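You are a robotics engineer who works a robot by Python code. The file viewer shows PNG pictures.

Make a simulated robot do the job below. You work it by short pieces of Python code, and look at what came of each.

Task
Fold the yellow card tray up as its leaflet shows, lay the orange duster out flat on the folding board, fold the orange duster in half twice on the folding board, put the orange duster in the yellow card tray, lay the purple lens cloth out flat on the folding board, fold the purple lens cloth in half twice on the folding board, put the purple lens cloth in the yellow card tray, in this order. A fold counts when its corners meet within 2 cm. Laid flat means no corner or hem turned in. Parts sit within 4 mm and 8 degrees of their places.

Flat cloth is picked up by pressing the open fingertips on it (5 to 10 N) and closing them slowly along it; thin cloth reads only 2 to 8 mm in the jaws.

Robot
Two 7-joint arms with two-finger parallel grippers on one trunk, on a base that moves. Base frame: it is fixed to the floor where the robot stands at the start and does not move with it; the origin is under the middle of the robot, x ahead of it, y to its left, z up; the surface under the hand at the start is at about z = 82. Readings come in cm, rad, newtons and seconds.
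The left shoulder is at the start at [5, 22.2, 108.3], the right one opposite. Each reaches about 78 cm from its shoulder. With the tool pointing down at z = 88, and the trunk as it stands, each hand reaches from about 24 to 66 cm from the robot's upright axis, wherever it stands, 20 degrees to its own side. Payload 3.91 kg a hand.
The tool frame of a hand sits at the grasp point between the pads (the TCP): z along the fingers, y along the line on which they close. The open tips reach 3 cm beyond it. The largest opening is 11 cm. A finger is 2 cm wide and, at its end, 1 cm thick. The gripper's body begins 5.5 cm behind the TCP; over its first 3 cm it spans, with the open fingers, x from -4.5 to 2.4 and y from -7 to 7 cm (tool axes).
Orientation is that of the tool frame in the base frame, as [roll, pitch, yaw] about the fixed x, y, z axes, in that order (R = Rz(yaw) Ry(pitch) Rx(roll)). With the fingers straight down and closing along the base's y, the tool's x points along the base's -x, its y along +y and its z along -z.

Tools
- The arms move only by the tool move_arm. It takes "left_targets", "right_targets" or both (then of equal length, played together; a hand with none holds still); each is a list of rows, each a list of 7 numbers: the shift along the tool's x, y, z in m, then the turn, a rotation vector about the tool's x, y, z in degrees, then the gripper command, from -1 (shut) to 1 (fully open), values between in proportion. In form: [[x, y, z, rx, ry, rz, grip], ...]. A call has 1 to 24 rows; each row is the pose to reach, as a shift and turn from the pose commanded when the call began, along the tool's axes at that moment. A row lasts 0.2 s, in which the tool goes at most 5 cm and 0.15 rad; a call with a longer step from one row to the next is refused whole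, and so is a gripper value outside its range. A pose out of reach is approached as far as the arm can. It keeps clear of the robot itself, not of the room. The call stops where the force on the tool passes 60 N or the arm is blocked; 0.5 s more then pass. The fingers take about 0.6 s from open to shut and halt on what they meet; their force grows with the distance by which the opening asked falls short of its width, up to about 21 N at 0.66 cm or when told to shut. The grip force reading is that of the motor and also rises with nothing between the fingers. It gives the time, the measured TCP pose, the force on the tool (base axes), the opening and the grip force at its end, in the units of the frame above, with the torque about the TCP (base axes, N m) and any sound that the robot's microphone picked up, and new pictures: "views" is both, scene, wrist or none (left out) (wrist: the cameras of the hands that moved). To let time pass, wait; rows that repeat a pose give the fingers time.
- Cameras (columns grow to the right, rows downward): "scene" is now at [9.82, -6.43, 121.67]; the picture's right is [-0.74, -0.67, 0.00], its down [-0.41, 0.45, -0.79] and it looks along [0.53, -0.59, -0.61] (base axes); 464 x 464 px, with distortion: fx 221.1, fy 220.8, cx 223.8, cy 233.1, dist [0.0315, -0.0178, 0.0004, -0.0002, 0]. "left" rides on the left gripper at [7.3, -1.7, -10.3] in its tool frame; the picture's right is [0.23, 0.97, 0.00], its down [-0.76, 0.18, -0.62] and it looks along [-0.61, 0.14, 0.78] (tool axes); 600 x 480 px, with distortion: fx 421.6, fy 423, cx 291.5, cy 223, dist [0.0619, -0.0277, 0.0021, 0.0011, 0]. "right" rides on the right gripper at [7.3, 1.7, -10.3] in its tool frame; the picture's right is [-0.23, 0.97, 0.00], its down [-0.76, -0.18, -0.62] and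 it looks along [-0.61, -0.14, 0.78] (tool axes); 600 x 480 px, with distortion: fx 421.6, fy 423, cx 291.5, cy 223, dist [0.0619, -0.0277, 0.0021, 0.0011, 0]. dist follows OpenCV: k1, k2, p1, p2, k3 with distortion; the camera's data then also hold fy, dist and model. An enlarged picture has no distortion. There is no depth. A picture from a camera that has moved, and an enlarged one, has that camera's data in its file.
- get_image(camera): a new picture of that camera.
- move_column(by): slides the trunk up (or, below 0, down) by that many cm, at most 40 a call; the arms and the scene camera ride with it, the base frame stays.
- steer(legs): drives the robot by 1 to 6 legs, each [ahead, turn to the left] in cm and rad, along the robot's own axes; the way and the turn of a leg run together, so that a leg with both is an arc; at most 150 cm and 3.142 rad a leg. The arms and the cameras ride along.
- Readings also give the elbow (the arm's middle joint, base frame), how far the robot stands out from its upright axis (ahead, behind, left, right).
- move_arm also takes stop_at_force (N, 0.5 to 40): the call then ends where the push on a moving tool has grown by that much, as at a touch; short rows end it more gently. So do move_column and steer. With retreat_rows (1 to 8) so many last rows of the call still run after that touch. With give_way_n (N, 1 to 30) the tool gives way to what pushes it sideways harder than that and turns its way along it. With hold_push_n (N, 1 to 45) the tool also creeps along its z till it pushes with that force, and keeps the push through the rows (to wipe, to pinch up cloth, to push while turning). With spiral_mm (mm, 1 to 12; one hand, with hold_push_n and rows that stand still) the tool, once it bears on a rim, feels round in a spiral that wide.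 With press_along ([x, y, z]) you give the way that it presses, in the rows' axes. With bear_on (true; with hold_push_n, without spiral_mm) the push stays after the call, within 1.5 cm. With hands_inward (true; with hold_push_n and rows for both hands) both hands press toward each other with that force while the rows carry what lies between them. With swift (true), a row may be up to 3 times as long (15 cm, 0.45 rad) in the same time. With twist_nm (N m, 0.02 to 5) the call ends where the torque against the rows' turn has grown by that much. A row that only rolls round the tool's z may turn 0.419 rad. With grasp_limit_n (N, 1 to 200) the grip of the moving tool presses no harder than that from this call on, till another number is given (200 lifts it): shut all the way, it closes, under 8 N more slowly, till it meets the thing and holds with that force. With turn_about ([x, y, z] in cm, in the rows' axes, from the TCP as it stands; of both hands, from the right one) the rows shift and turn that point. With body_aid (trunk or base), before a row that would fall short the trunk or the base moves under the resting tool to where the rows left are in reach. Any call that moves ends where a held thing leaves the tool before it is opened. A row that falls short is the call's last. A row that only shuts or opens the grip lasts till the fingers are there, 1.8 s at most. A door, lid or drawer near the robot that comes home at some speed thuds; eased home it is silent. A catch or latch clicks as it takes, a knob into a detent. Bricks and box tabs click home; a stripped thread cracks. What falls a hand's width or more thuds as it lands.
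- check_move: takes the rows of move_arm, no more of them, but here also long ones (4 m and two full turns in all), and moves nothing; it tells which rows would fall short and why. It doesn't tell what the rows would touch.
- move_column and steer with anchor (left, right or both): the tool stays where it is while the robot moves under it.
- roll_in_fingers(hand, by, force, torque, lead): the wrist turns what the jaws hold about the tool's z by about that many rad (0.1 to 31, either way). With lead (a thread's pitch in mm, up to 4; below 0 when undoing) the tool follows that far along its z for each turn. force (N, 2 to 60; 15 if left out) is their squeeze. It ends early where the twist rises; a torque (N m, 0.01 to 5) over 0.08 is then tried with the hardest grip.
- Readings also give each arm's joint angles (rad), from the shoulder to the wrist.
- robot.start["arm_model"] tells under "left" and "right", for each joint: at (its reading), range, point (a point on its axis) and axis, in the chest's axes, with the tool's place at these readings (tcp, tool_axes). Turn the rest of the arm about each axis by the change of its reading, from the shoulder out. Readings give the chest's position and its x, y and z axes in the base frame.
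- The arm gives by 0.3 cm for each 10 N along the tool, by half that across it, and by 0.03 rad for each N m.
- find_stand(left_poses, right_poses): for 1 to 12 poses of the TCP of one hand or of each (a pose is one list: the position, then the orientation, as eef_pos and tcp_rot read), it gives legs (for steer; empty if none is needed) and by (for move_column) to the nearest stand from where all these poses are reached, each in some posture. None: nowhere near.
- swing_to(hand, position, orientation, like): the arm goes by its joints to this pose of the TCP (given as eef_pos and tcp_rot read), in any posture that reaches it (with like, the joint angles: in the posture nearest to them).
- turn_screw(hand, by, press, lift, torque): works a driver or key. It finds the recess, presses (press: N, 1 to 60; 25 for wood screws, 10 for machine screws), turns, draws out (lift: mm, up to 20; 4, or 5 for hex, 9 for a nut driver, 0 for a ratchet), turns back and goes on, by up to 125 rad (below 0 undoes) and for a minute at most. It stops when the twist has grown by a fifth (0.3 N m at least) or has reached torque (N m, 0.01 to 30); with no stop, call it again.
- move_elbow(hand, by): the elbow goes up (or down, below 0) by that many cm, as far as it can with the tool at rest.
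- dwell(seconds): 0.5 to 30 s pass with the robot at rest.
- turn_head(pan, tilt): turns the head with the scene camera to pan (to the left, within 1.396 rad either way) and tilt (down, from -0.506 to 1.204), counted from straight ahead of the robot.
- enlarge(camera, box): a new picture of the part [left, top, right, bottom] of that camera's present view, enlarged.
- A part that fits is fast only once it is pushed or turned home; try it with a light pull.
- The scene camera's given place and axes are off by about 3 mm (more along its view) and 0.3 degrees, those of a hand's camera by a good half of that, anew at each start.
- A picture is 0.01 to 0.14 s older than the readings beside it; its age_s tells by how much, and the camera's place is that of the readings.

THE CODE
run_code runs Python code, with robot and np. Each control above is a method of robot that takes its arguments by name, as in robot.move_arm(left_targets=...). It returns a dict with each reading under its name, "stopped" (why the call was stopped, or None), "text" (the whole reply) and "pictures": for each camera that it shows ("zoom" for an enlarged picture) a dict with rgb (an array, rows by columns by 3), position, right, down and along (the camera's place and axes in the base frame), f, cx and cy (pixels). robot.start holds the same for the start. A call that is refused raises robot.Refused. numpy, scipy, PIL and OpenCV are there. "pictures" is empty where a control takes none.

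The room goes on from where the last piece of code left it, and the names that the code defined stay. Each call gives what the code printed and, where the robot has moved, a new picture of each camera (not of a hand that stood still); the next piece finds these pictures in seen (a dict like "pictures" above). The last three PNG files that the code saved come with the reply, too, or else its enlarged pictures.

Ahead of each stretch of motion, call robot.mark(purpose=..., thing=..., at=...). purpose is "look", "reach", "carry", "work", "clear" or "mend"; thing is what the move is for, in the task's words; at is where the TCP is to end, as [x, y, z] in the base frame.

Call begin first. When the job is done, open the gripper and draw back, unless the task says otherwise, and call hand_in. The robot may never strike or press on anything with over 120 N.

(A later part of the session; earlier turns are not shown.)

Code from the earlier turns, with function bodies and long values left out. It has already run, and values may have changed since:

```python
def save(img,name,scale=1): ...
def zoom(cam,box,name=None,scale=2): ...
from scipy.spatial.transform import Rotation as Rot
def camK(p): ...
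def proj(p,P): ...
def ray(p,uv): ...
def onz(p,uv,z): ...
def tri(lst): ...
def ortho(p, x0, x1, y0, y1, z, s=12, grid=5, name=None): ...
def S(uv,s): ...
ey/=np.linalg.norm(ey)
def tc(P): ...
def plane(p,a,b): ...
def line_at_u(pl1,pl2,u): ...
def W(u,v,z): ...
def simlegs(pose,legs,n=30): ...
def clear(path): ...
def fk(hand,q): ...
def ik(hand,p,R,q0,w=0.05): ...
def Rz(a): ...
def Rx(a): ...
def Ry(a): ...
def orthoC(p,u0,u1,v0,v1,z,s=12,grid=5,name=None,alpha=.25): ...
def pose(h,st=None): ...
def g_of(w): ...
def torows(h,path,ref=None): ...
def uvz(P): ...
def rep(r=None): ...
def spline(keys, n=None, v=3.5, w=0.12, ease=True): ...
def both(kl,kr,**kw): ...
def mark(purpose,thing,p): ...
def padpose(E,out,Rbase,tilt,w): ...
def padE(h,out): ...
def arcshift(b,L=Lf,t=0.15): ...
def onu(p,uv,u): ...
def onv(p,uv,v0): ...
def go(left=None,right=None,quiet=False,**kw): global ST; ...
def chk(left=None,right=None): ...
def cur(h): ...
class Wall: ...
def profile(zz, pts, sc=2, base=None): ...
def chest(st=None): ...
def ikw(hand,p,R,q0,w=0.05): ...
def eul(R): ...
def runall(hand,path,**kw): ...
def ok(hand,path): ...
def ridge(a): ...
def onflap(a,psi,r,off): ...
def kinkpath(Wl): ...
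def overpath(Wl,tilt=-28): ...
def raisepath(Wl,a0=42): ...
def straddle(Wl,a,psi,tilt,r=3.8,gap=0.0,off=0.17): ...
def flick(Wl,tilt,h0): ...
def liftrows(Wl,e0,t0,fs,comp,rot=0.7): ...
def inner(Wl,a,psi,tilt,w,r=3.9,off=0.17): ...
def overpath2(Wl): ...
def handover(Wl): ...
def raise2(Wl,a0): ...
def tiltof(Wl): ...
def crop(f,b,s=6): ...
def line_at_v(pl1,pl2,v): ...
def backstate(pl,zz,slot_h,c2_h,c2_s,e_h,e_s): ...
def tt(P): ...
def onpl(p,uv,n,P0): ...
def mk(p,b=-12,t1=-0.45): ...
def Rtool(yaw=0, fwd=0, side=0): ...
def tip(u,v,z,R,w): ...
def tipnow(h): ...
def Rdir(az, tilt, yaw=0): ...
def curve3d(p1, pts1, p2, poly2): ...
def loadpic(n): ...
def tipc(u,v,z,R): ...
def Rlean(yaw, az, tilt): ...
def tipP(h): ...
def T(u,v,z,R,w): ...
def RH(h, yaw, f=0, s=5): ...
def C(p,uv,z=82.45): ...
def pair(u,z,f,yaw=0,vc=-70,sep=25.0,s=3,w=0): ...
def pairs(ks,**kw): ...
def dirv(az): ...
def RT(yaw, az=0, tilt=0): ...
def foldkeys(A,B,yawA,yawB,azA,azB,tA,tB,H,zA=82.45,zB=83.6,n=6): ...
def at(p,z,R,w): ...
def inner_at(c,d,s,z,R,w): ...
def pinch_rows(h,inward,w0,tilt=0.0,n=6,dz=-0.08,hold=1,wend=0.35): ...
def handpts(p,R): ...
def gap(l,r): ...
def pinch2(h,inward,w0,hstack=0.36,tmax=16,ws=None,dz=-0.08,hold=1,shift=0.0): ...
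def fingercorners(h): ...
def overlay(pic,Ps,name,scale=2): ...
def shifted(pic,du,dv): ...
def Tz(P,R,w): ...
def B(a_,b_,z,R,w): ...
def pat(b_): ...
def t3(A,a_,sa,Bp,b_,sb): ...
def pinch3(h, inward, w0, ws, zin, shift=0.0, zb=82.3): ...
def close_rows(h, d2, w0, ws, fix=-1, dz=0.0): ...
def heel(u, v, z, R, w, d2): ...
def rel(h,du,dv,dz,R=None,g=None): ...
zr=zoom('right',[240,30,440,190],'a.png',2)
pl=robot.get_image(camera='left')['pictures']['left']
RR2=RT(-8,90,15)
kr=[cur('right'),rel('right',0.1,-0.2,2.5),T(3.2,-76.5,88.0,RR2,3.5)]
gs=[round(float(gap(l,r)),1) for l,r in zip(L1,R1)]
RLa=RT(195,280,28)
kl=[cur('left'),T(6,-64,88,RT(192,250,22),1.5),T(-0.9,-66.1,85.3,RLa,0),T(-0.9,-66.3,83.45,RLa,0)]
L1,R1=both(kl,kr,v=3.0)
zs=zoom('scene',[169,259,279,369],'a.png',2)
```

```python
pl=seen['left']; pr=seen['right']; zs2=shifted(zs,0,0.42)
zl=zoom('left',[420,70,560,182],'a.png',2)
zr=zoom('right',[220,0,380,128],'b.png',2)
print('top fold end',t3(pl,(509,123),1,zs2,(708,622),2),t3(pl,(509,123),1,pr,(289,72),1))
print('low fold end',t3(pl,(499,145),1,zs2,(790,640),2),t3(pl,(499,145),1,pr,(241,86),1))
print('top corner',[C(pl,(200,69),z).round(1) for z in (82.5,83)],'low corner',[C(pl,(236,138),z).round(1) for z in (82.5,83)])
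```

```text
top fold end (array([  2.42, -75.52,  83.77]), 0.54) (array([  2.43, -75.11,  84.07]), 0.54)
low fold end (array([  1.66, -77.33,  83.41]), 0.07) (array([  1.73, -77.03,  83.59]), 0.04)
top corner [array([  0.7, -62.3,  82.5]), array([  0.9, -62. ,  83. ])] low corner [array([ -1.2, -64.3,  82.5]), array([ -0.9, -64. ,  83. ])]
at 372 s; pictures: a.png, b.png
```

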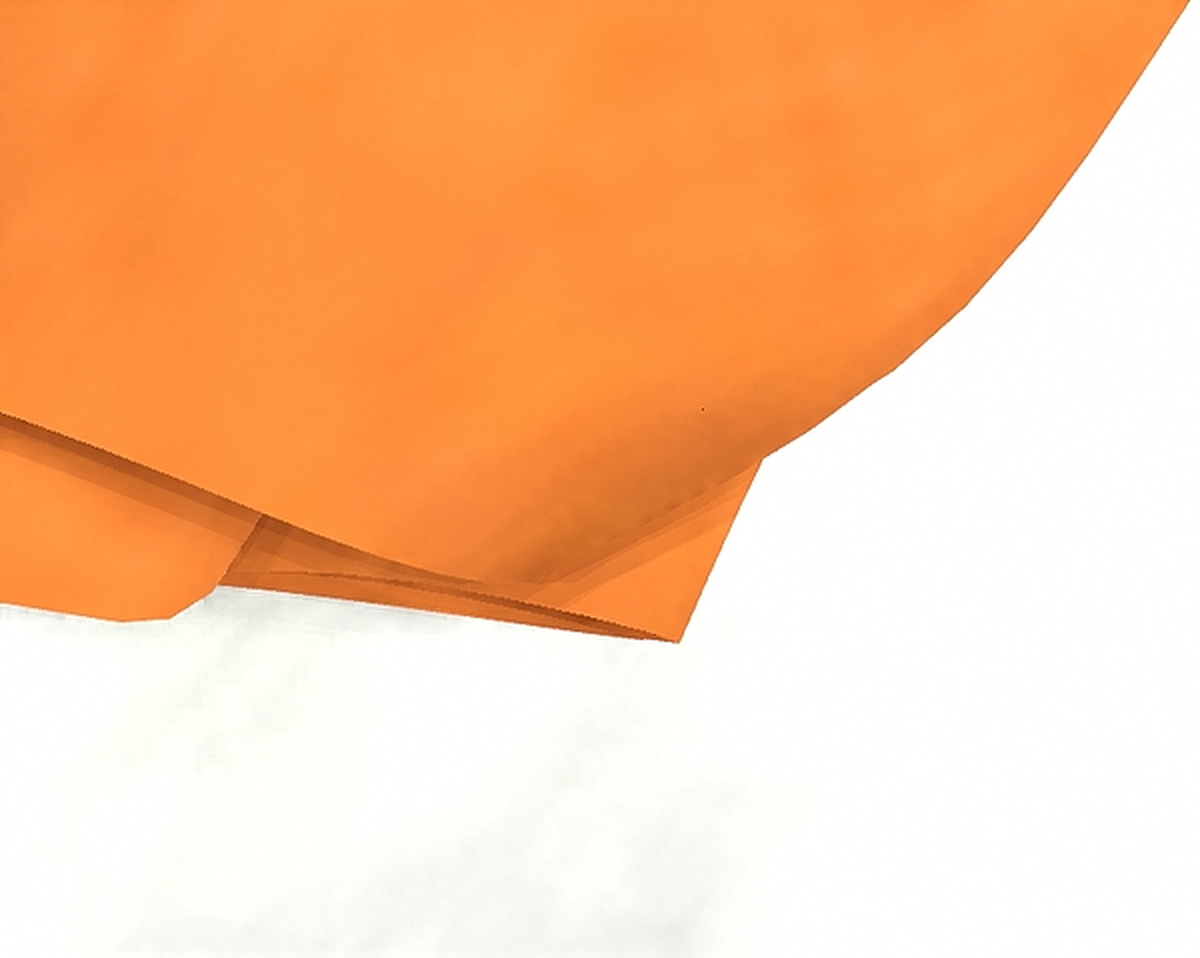

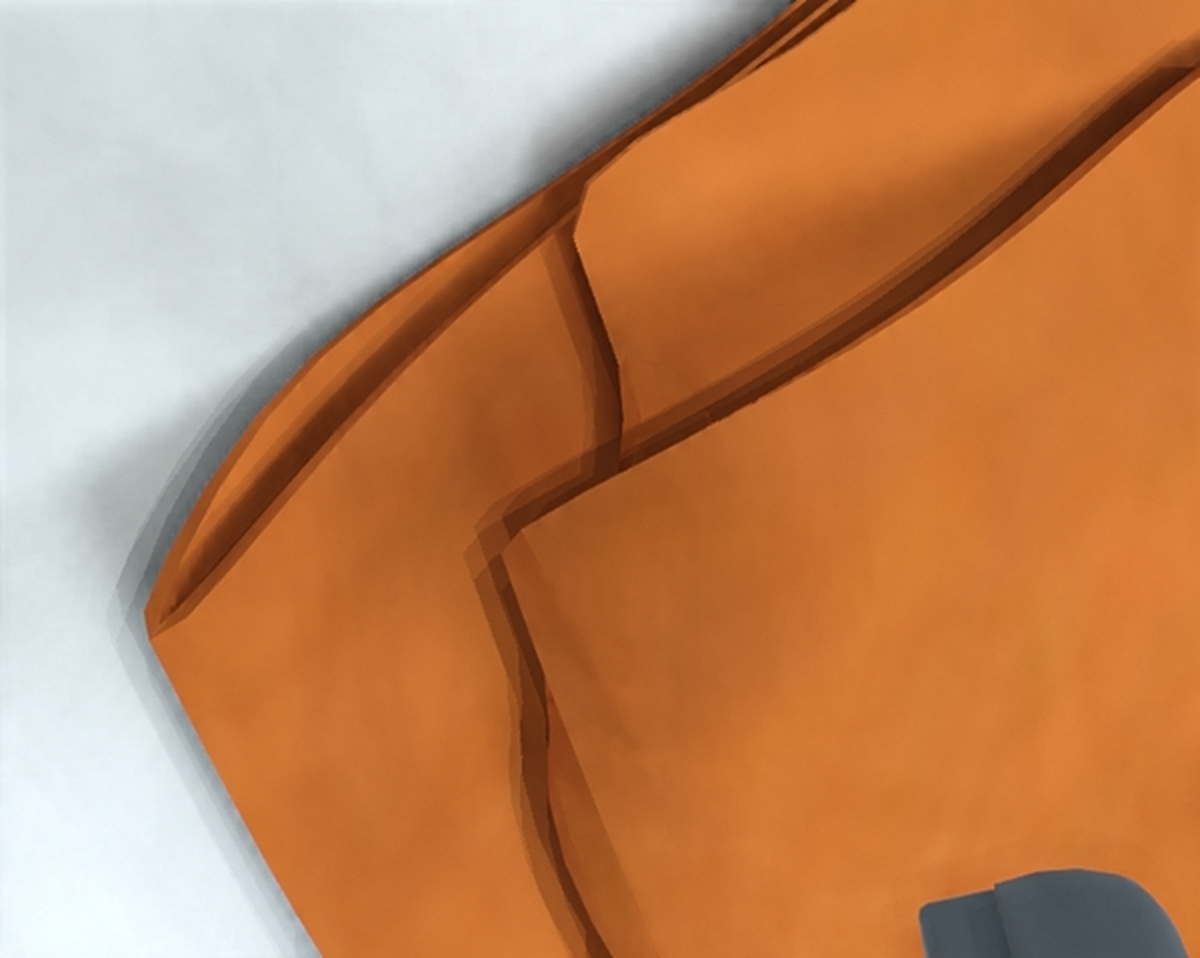

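```python
print('top fold end',t3(zl,(555,583),2,zs2,(708,622),2),t3(zl,(555,583),2,zr,(522,530),2))
print('layer2 kink',t3(zl,(170,618),2,zr,(590,185),2))
# crease silhouette in left cam vs right cam / scene
ptsL=[(555,583),(763,458),(893,371),(965,307),(1030,233),(1190,0)]
for q in ptsL:
    print(q,[C(zl,(q[0]/2,q[1]/2),z).round(1).tolist() for z in (83.5,84.0,84.5,85)])
for q in [(522,530),(570,650),(690,958)]:
    print('r',q,[C(zr,(q[0]/2,q[1]/2),z).round(1).tolist() for z in (83.5,84.0,84.5,85)])
for q in [(708,622),(712,560),(712,500)]:
    print('s',q,[C(zs2,(q[0]/2,q[1]/2),z).round(1).tolist() for z in (83.5,84.0,84.5,85)])
```

```text
top fold end (array([  1.87, -75.34,  83.7 ]), 0.01) (array([  1.92, -74.96,  83.91]), 0.0)
layer2 kink (array([  0.76, -73.8 ,  82.9 ]), 0.06)
(555, 583) [[1.8, -75.7, 83.5], [1.9, -74.8, 84.0], [2.1, -73.9, 84.5], [2.2, -73.0, 85.0]]
(763, 458) [[2.8, -76.6, 83.5], [2.9, -75.7, 84.0], [3.0, -74.7, 84.5], [3.1, -73.8, 85.0]]
(893, 371) [[3.5, -77.1, 83.5], [3.5, -76.2, 84.0], [3.6, -75.2, 84.5], [3.6, -74.2, 85.0]]
(965, 307) [[3.9, -77.3, 83.5], [3.9, -76.3, 84.0], [4.0, -75.3, 84.5], [4.0, -74.3, 85.0]]
(1030, 233) [[4.3, -77.3, 83.5], [4.4, -76.3, 84.0], [4.4, -75.4, 84.5], [4.4, -74.4, 85.0]]
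(1190, 0) [[5.6, -77.0, 83.5], [5.5, -76.1, 84.0], [5.5, -75.1, 84.5], [5.4, -74.1, 85.0]]
r (522, 530) [[2.1, -74.9, 83.5], [1.9, -75.0, 84.0], [1.7, -75.0, 84.5], [1.6, -75.1, 85.0]]
r (570, 650) [[2.8, -74.9, 83.5], [2.6, -75.0, 84.0], [2.4, -75.0, 84.5], [2.2, -75.1, 85.0]]
r (690, 958) [[4.9, -74.9, 83.5], [4.6, -75.0, 84.0], [4.4, -75.0, 84.5], [4.2, -75.1, 85.0]]
s (708, 622) [[2.0, -75.4, 83.5], [1.8, -75.3, 84.0], [1.6, -75.2, 84.5], [1.3, -75.2, 85.0]]
s (712, 560) [[3.5, -75.6, 83.5], [3.3, -75.6, 84.0], [3.0, -75.5, 84.5], [2.8, -75.4, 85.0]]
s (712, 500) [[5.0, -75.8, 83.5], [4.8, -75.7, 84.0], [4.5, -75.6, 84.5], [4.3, -75.6, 85.0]]
at 372 s; pictures: none, as the robot has not moved
```

```python
RR3=RT(3,93,15); w0=3.0
yv=np.array([0,1.])
# outer (right) pad bottom edge at v=-75.95, z=83.2
cv=-75.95+w0/2*np.cos(np.radians(15)); cz=83.3+w0/2*np.sin(np.radians(15))+0.2
tgt=T(3.2,cv,cz,RR3,w0)
kr=[cur('right'),T(3.2,cv-0.5,86.0,RR3,w0),tgt]
R1=spline(kr,v=1.5)
print([round(float(gap(cur('left'),r)),1) for r in R1])
mark('mend','orange duster',tgt[0])
go(None,R1)
print(tipnow('right'))
zr=zoom('right',[180,0,420,192],'a.png',2)
```

```text
[4.5, 3.6, 2.8, 2.1, 1.8]
t 373.4 stopped None
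  left uvz [ -1.22 -64.91  85.79] rot [   1.5  -40.1 -160.7] F [ 0.1 -0.4  3.3] T [-0.02 -0.   -0.03] open 0.0 gf 16.3
  right uvz [  3.44 -75.36  86.54] rot [15.2  0.3  3. ] F [0.6 0.6 0.1] T [-0.02 -0.01 -0.02] open 2.98 gf 0.1
   ["right joints allow a turn about the tool's z of: [5.236, -1.396]"]
[  3.4  -74.57  83.65]
at 373 s; pictures: scene, right, a.png
```

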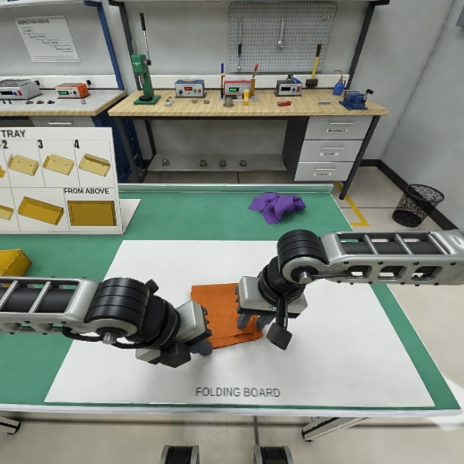

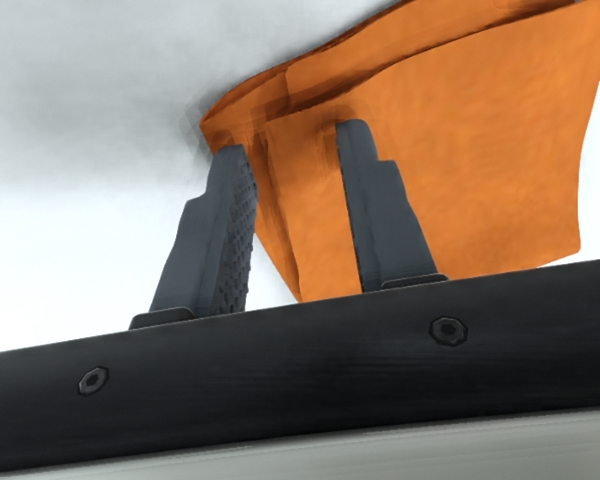

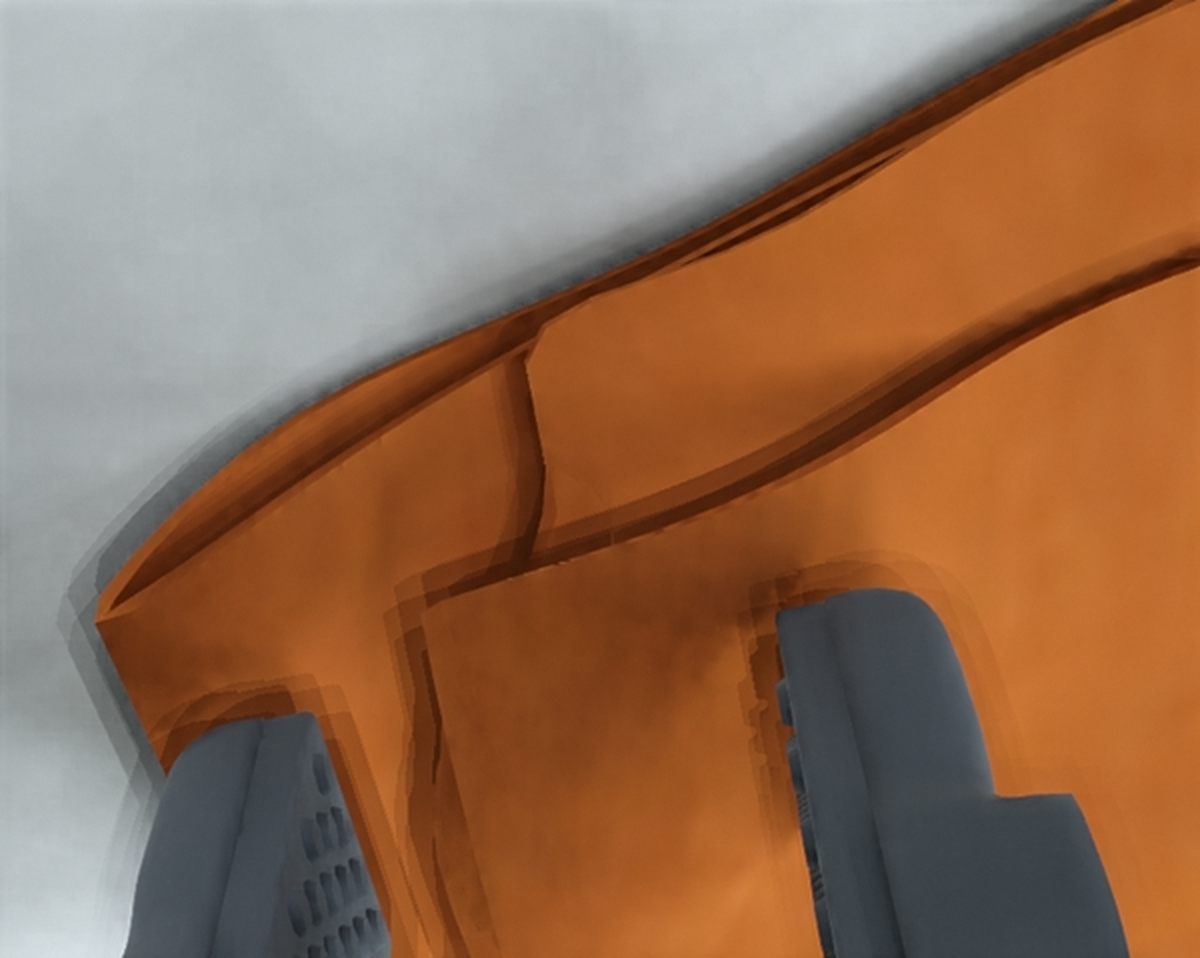

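```python
p,R,g=cur('right'); yv=R[:,1]*np.sign(R[:,1]@ey)   # toward +v
rows=[(p-yv*(3.0-max(w,0.3))/2*0.85+np.array([0,0,-0.1]),R,g_of(w) if w>0 else -1.) for w in (2.4,1.8,1.2,0.6,0,0)]
go(None,rows)
print(tipnow('right'))
zr=zoom('right',[180,0,420,192],'a.png',2)
zs=zoom('scene',[169,259,279,369],'b.png',2)
pl=robot.get_image(camera='left')['pictures']['left']; save(pl['rgb'],'c.png',2)
```

```text
t 374.7 stopped None
  left uvz [ -1.22 -64.92  85.79] rot [   1.5  -40.1 -160.7] F [-0.3  0.9  3.5] T [-0.01 -0.02 -0.03] open 0.0 gf 16.8
  right uvz [  3.48 -76.54  86.27] rot [15.3  0.2  3. ] F [-0.   0.2  0.5] T [ 0.    0.   -0.05] open 0.26 gf 20.9
   ["right joints allow a turn about the tool's z of: [5.236, -1.222]"]
[  3.45 -75.74  83.38]
at 375 s; pictures: scene, right, a.png, b.png, c.png
```

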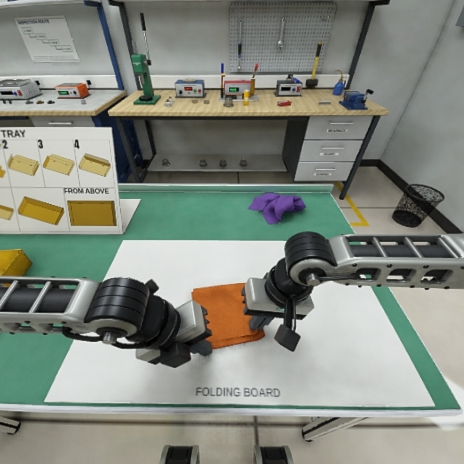

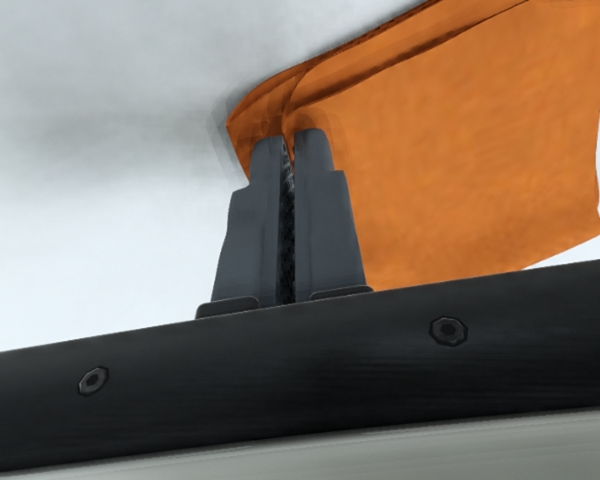

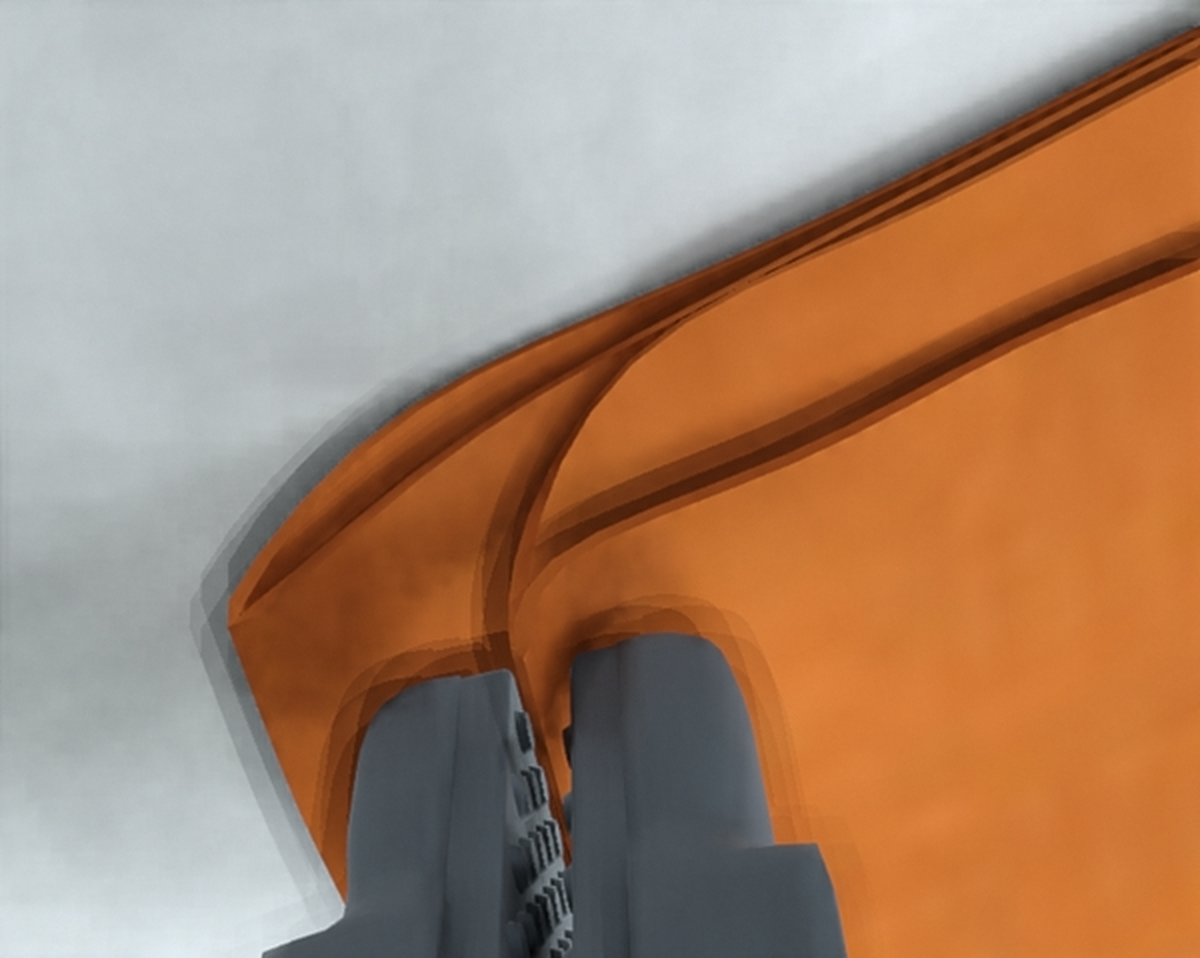

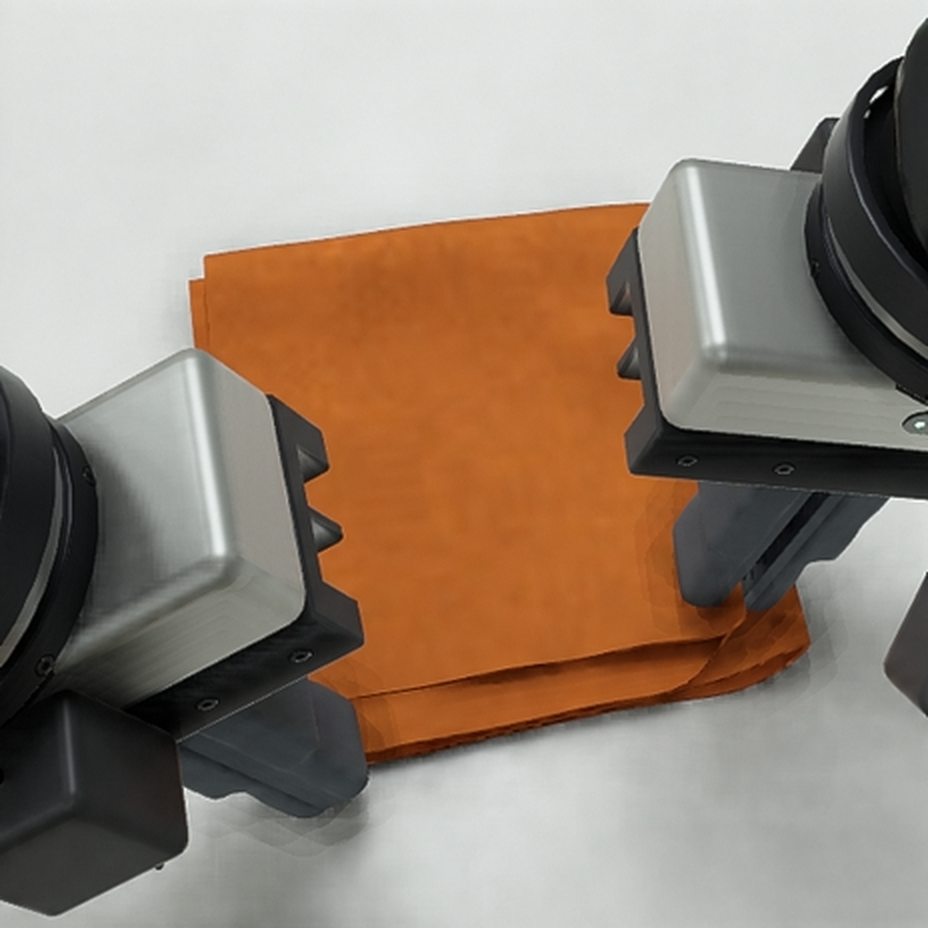

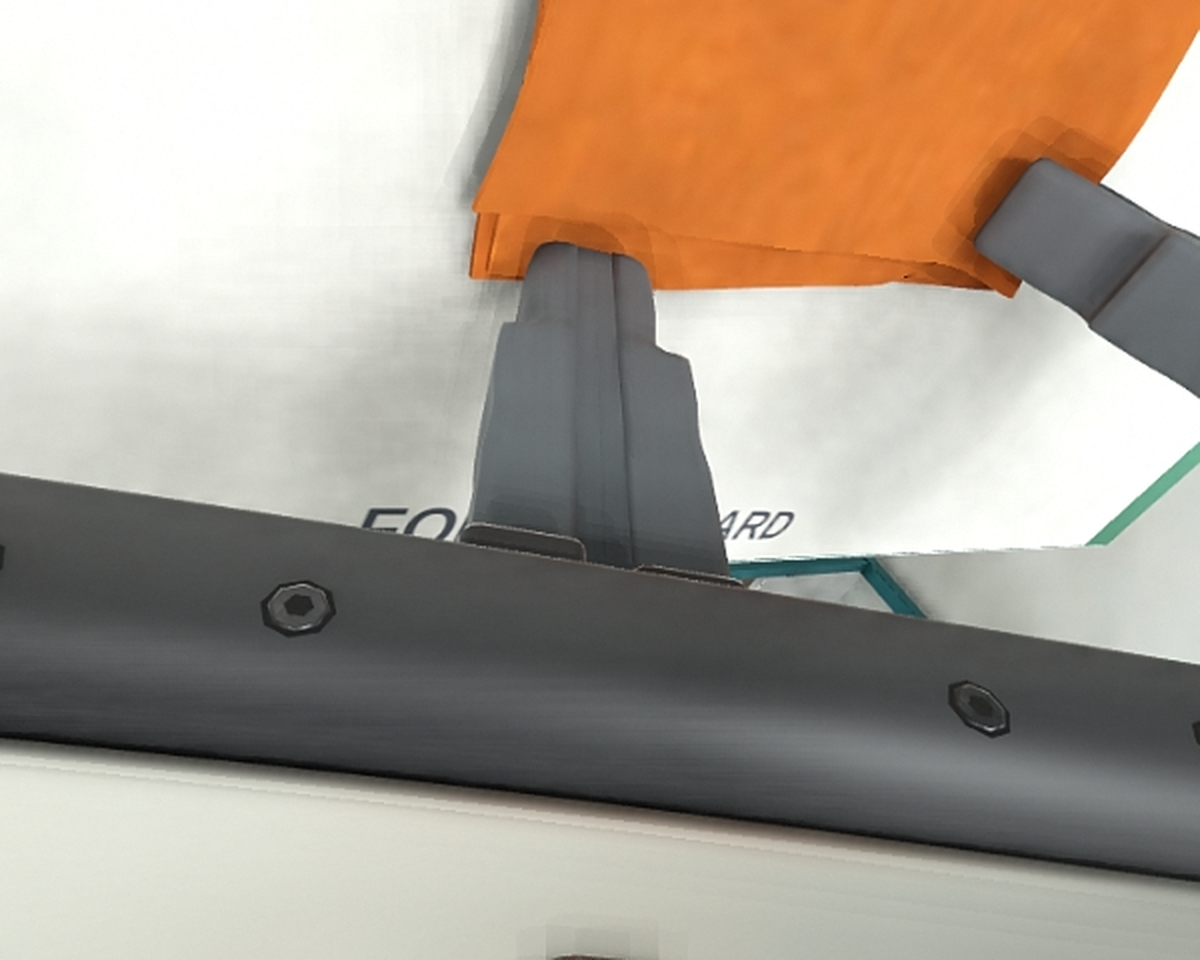

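```python
print('top corner',[C(pl,(473/2,208/2),z).round(1) for z in (82.8,83.2,83.6)],'low corner',[C(pl,(471/2,276/2),z).round(1) for z in (82.5,83)])
RR4=RT(6,98,38)
kr=[cur('right'),T(2.9,-76.1,83.8,RT(4,95,26),0),T(2.35,-76.55,83.9,RR4,0)]
kr=[(k[0],k[1],-1.) for k in kr]
R1=spline(kr,v=0.8,w=0.09)
r=chk(None,R1)
mark('mend','orange duster',kr[-1][0])
go(None,R1)
print(tipnow('right'))
zr=zoom('right',[180,0,420,192],'a.png',2)
zs=zoom('scene',[169,259,279,369],'b.png',2)
pl=robot.get_image(camera='left')['pictures']['left']; save(pl['rgb'],'c.png',2)
```

```text
top corner [array([  0.1, -63.6,  82.8]), array([  0.3, -63.4,  83.2]), array([  0.4, -63.1,  83.6])] low corner [array([ -1.2, -64.3,  82.5]), array([ -0.9, -64. ,  83. ])]
every row is in reach
t 376.4 stopped None
  left uvz [ -1.22 -64.95  85.8 ] rot [   1.5  -40.3 -160.7] F [-0.8 -0.1  2. ] T [-0.02  0.01 -0.03] open 0.0 gf 16.7
  right uvz [  2.7  -78.56  86.04] rot [38.3  3.   5.9] F [ 0.6  0.2 -0.3] T [ 0.01  0.04 -0.02] open 0.26 gf 21.0
   ["right joints allow a turn about the tool's z of: [5.236, -0.698]"]
[  2.45 -76.72  83.69]
at 376 s; pictures: scene, right, a.png, b.png, c.png
```

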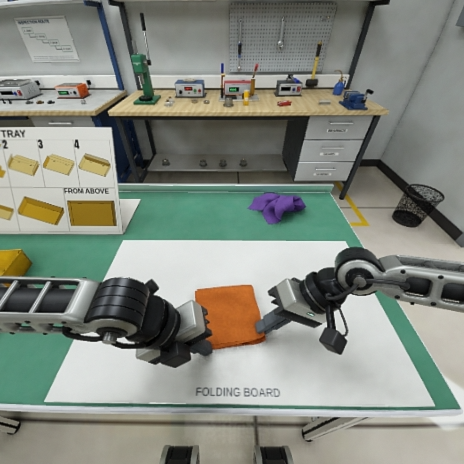

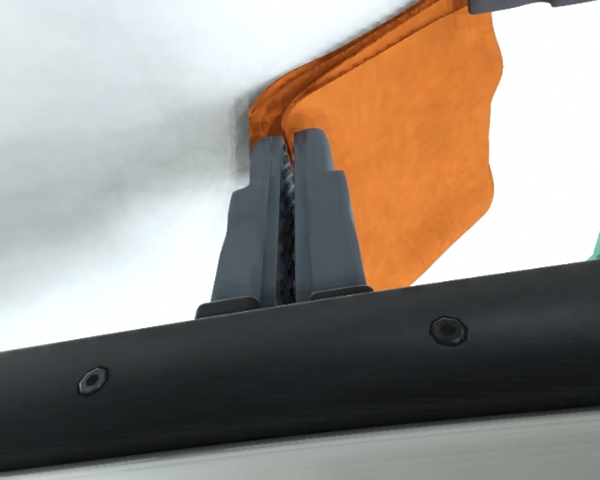

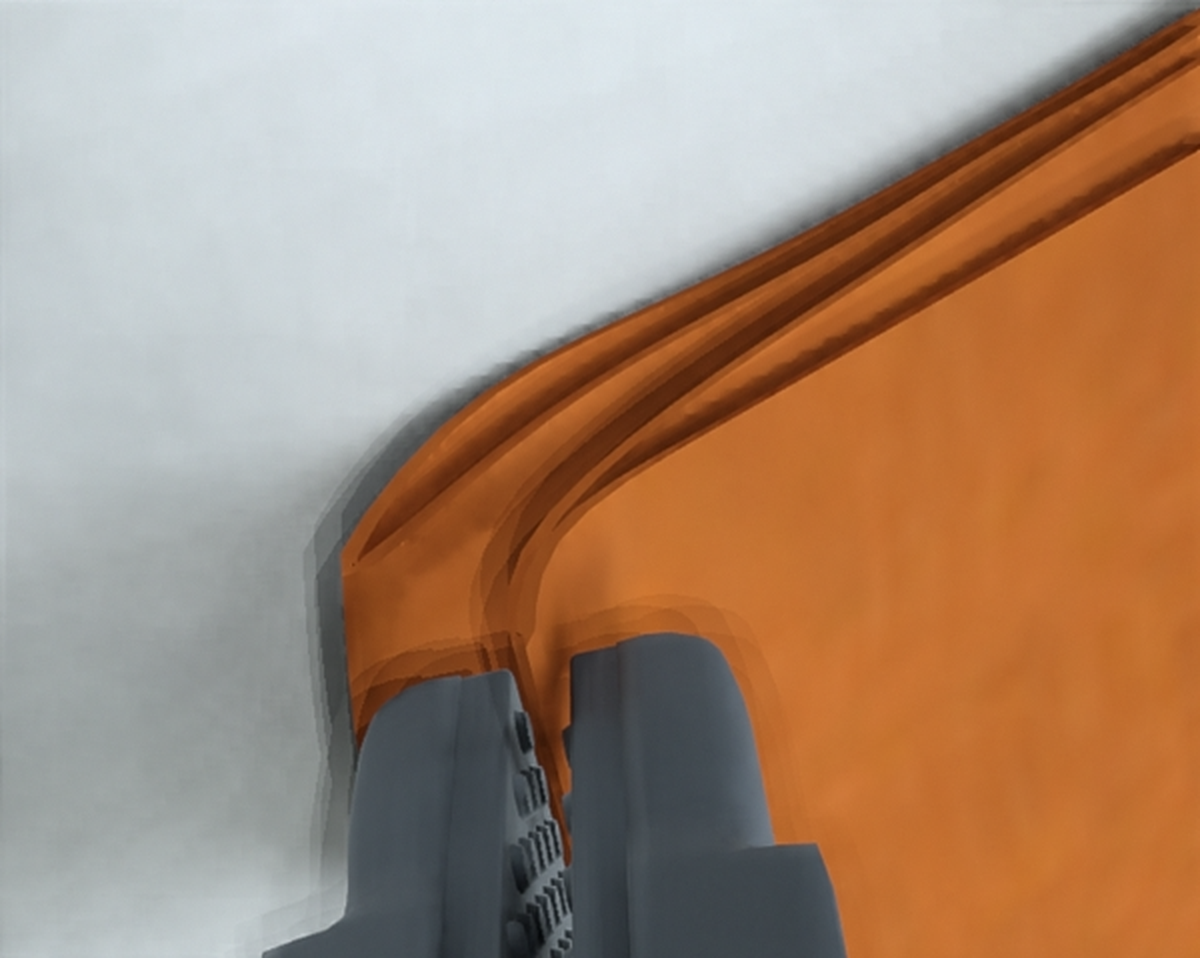

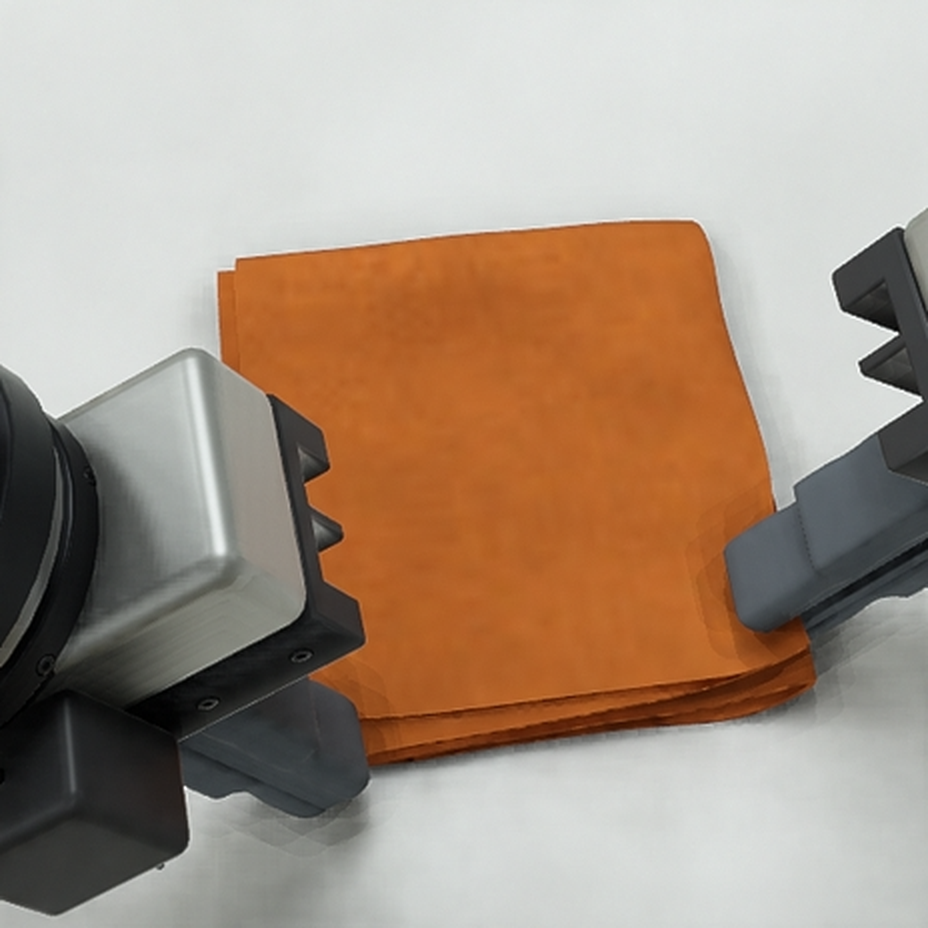

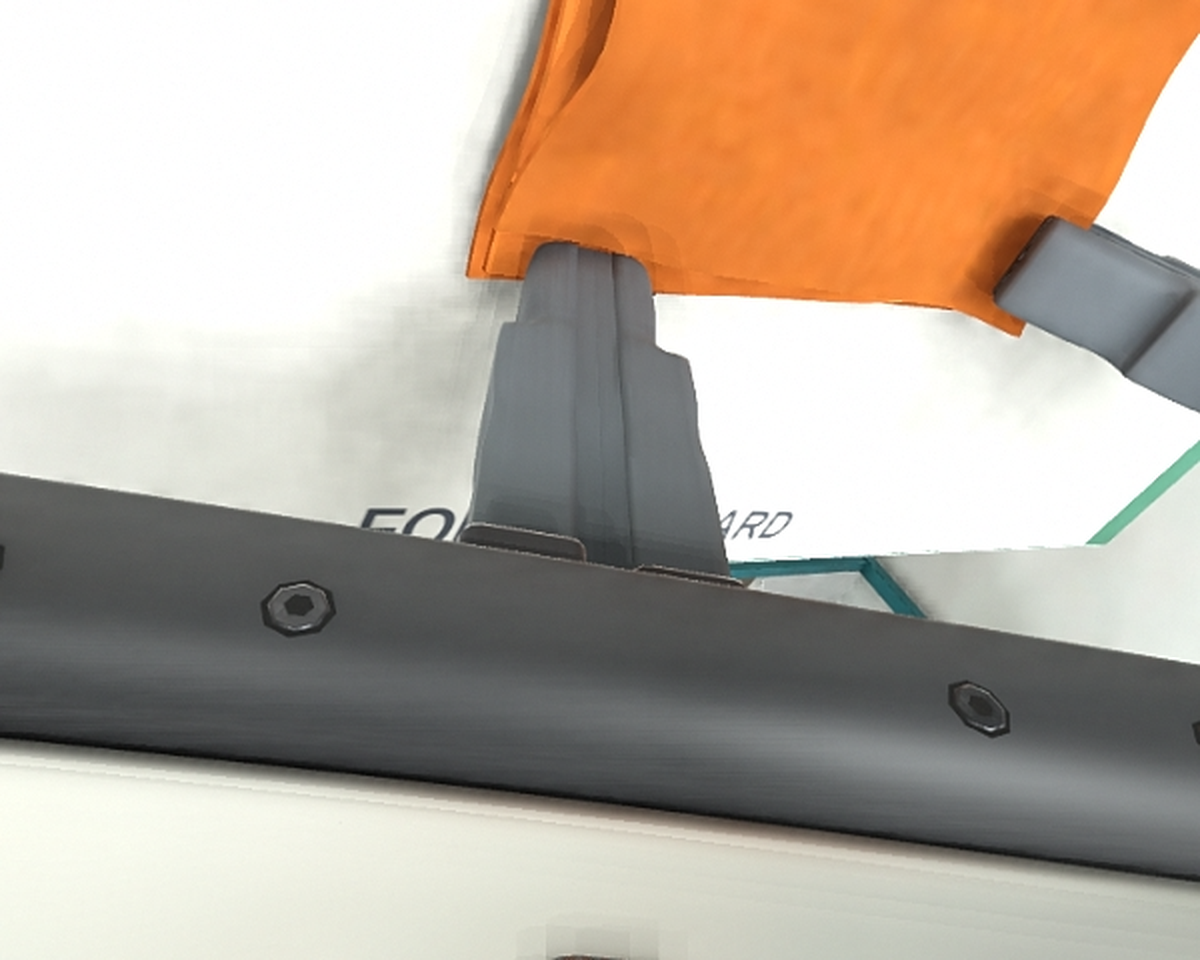

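```python
p,R,g=cur('right'); yv=R[:,1]*np.sign(R[:,1]@ey)
o1=(p+yv*0.55-R[:,2]*0.1,R,g_of(1.4))
o2=(p+yv*0.8-R[:,2]*2.0-ey*0.6,R,g_of(2.0))
kr=[o2,T(5,-84,92,RT(0,95,22),3.5),T(10,-90,99,RT(-10,90,8),4.6)]
cl=cur('left')
kl=[cl,rel('left',-0.2,0.2,2.5),T(0.3,-65.0,92,RT(233,280,6),4.6)]
L1,R1=both(kl,kr,v=3.0)
L1=[cl,cl,cl]+L1; R1=[o1,o1,o2]+R1
print(min(gap(l,r) for l,r in zip(L1,R1)))
r=chk(L1,R1)
mark('clear','orange duster',kl[-1][0])
go(None,R1[:3],quiet=True)
go(L1[3:],R1[3:])
zs=zoom('scene',[169,259,279,369],'a.png',2)
```

```text
7.6915426500517246
every row is in reach
t 380.1 stopped None
  left uvz [  0.13 -64.6   94.87] rot [  -1.7   -7.1 -126.7] F [0.2 0.4 0.8] T [ 0.01  0.02 -0.02] open 4.59 gf 0.0
  right uvz [ 10.09 -90.61 101.68] rot [  8.3   0.5 -10. ] F [ 0.4  0.3 -0.1] T [ 0.02 -0.01  0.03] open 4.55 gf 0.0
   ["left joints allow a turn about the tool's z of: [5.585, -0.349]", "right joints allow a turn about the tool's z of: [4.887, -1.047]"]
at 380 s; pictures: scene, right, left, a.png
```

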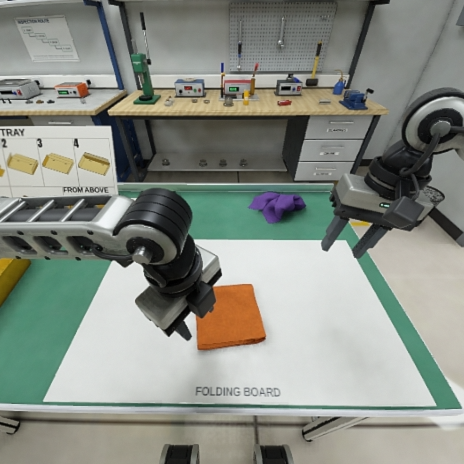

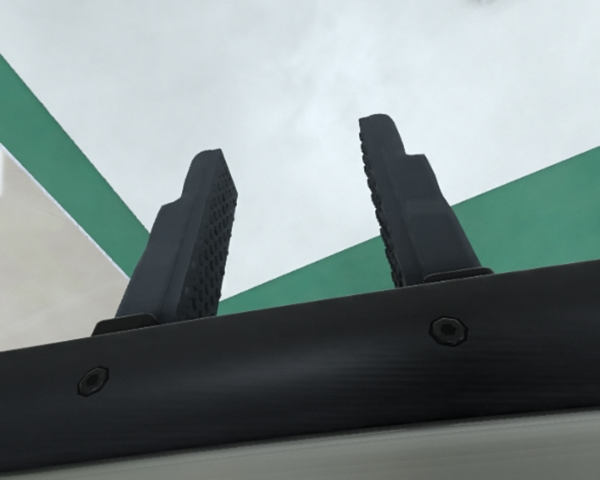

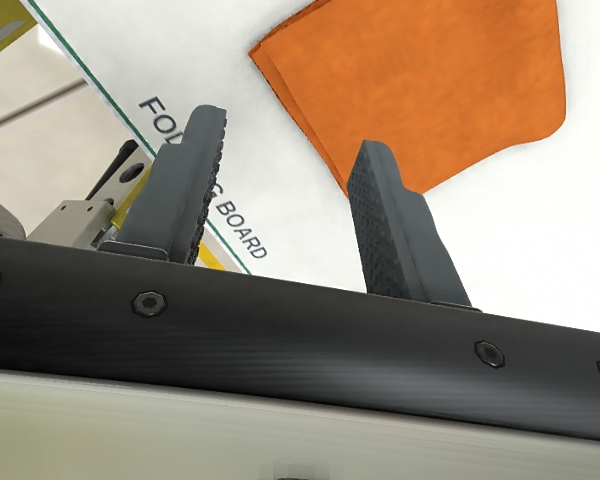

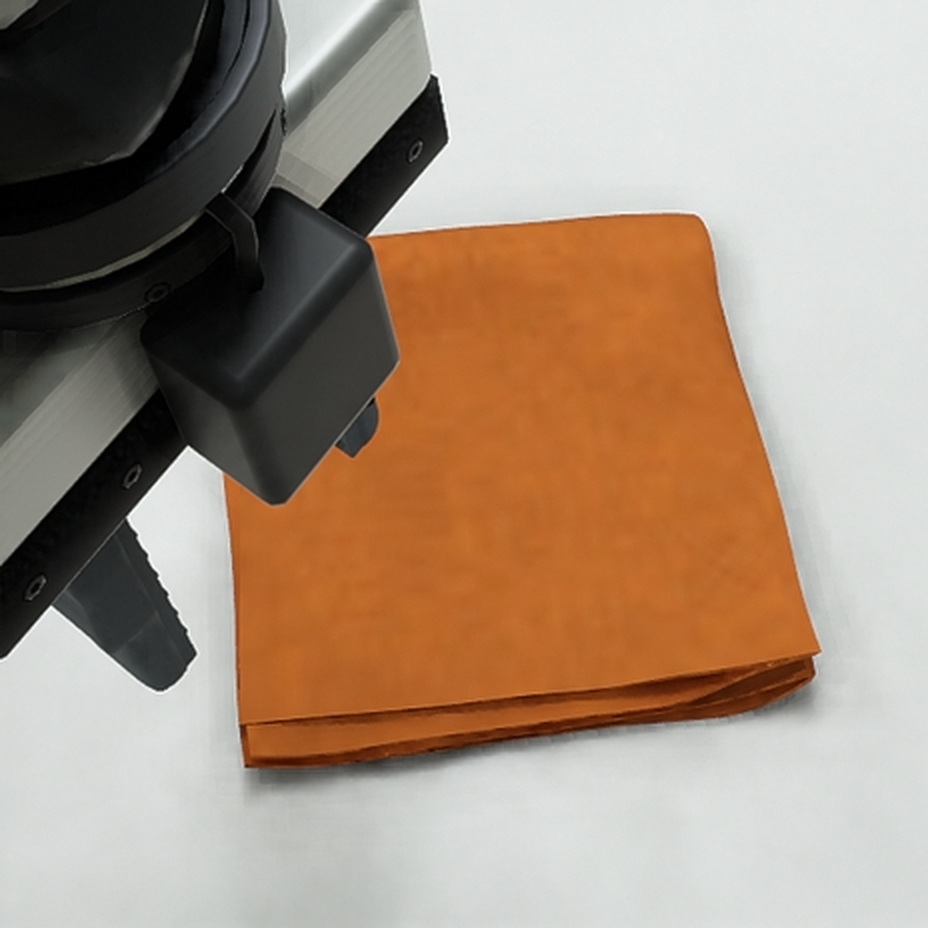

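```python
pl=seen['left']; zs2=shifted(zs,0,0.42)
zl=zoom('left',[215,10,315,90],'a.png',2)
zs3=shifted(zoom('scene',[185,333,215,363],'b.png',2),0,0.42)
```

```text
at 380 s; pictures: a.png, b.png
```

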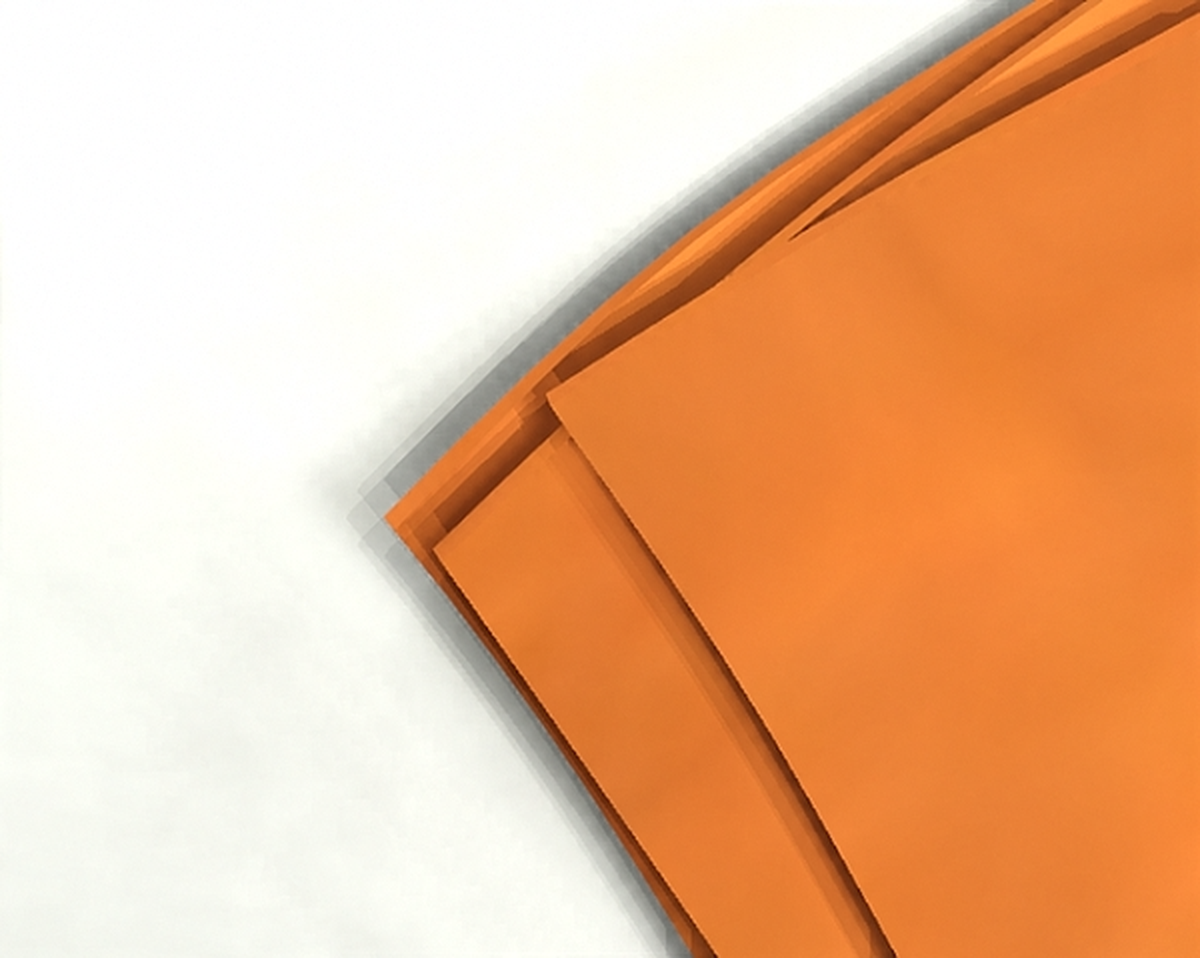

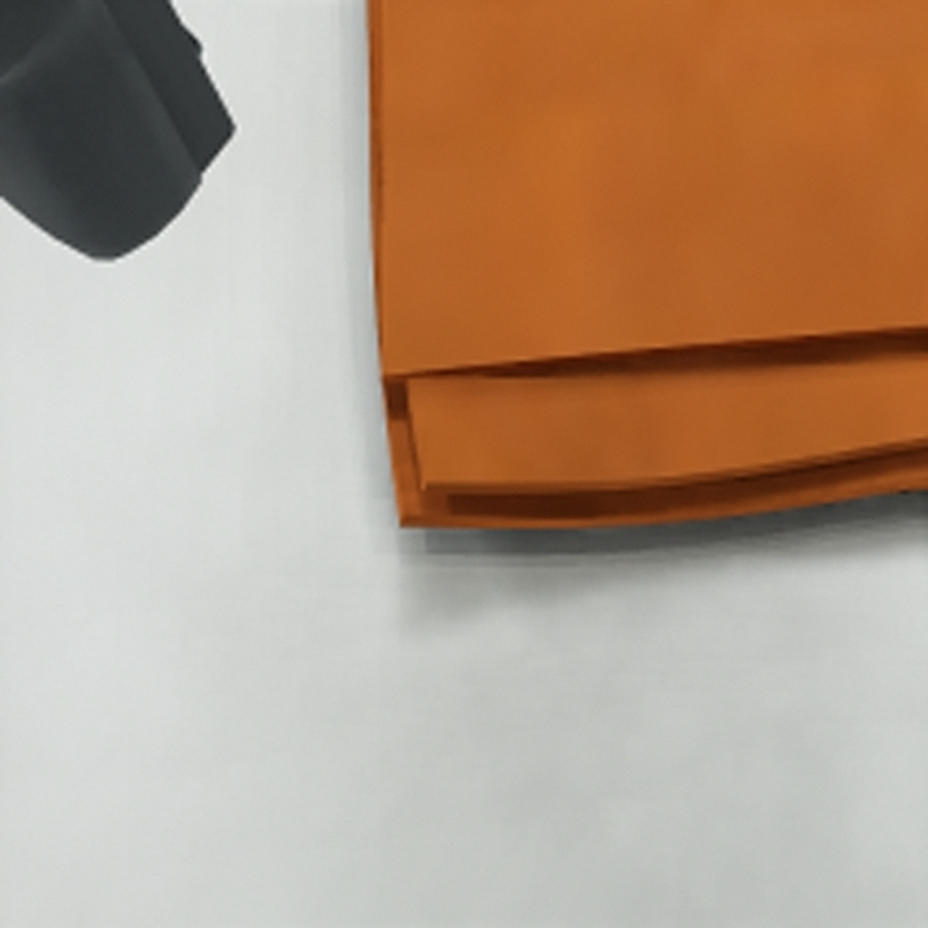

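```python
c1=t3(zl,(547,395),2,zs3,(383,377),2); c2=t3(zl,(433,547),2,zs3,(423,488),2); c4=t3(zl,(385,517),2,zs3,(401,526),2)
print(c1,c2,c4, np.linalg.norm(c1[0]-c4[0]))
print('apex',t3(pl,(563,128),1,zs2,(703,218),2), C(zs2,(703/2,218/2),83.3))
print('fold ends',C(zs2,(820/2,652/2),83.8),C(zs2,(815/2,683/2),83.2))
def TR(a,b):
    t=np.radians(4.5); return np.array([-1.4+a*np.cos(t)-b*np.sin(t),-1.1+a*np.sin(t)+b*np.cos(t)])
for y0 in (233,53):
  for (a,b,z,tl) in [(14,13,99,45),(13,12,99,40),(9,8,91,38),(4.5,3.5,83.6,30)]:
    q=TR(a,b); R=RT(y0+88,49.5,tl); P=T(q[0],q[1],z,R,0)
    r=robot.find_stand(left_poses=[list(P[0])+list(Rot.from_matrix(R).as_euler('xyz'))])
    print(y0,a,b,z,tl,r.get('legs'),r.get('by'))
```

```text
(array([ -0.39, -64.17,  82.96]), 0.16) (array([ -1.1 , -64.51,  83.03]), 0.16) (array([ -1.27, -64.37,  82.85]), 0.15) 0.909120454065357
apex (array([ 13.71, -76.4 ,  82.73]), 0.02) [ 13.34 -76.32  83.3 ]
fold ends [  1.05 -77.87  83.8 ] [  0.58 -77.77  83.2 ]
233 14 13 99 45 [[0.0, -1.571], [-15.0, 0.0], [0.0, 1.571]] 0.0
233 13 12 99 40 [[0.0, -1.571], [-15.0, 0.0], [0.0, 1.571]] 0.0
233 9 8 91 38 [[0.0, -1.571], [-7.5, 0.0], [0.0, 1.571]] 0.0
233 4.5 3.5 83.6 30 [] -10.0
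53 14 13 99 45 [[0.0, -1.571], [-15.0, 0.0], [0.0, 1.571]] 0.0
53 13 12 99 40 [[0.0, -1.571], [-15.0, 0.0], [0.0, 1.571]] 0.0
53 9 8 91 38 [[0.0, -1.571], [-7.5, 0.0], [0.0, 1.571]] 0.0
53 4.5 3.5 83.6 30 [] -10.0
at 380 s; pictures: scene
```

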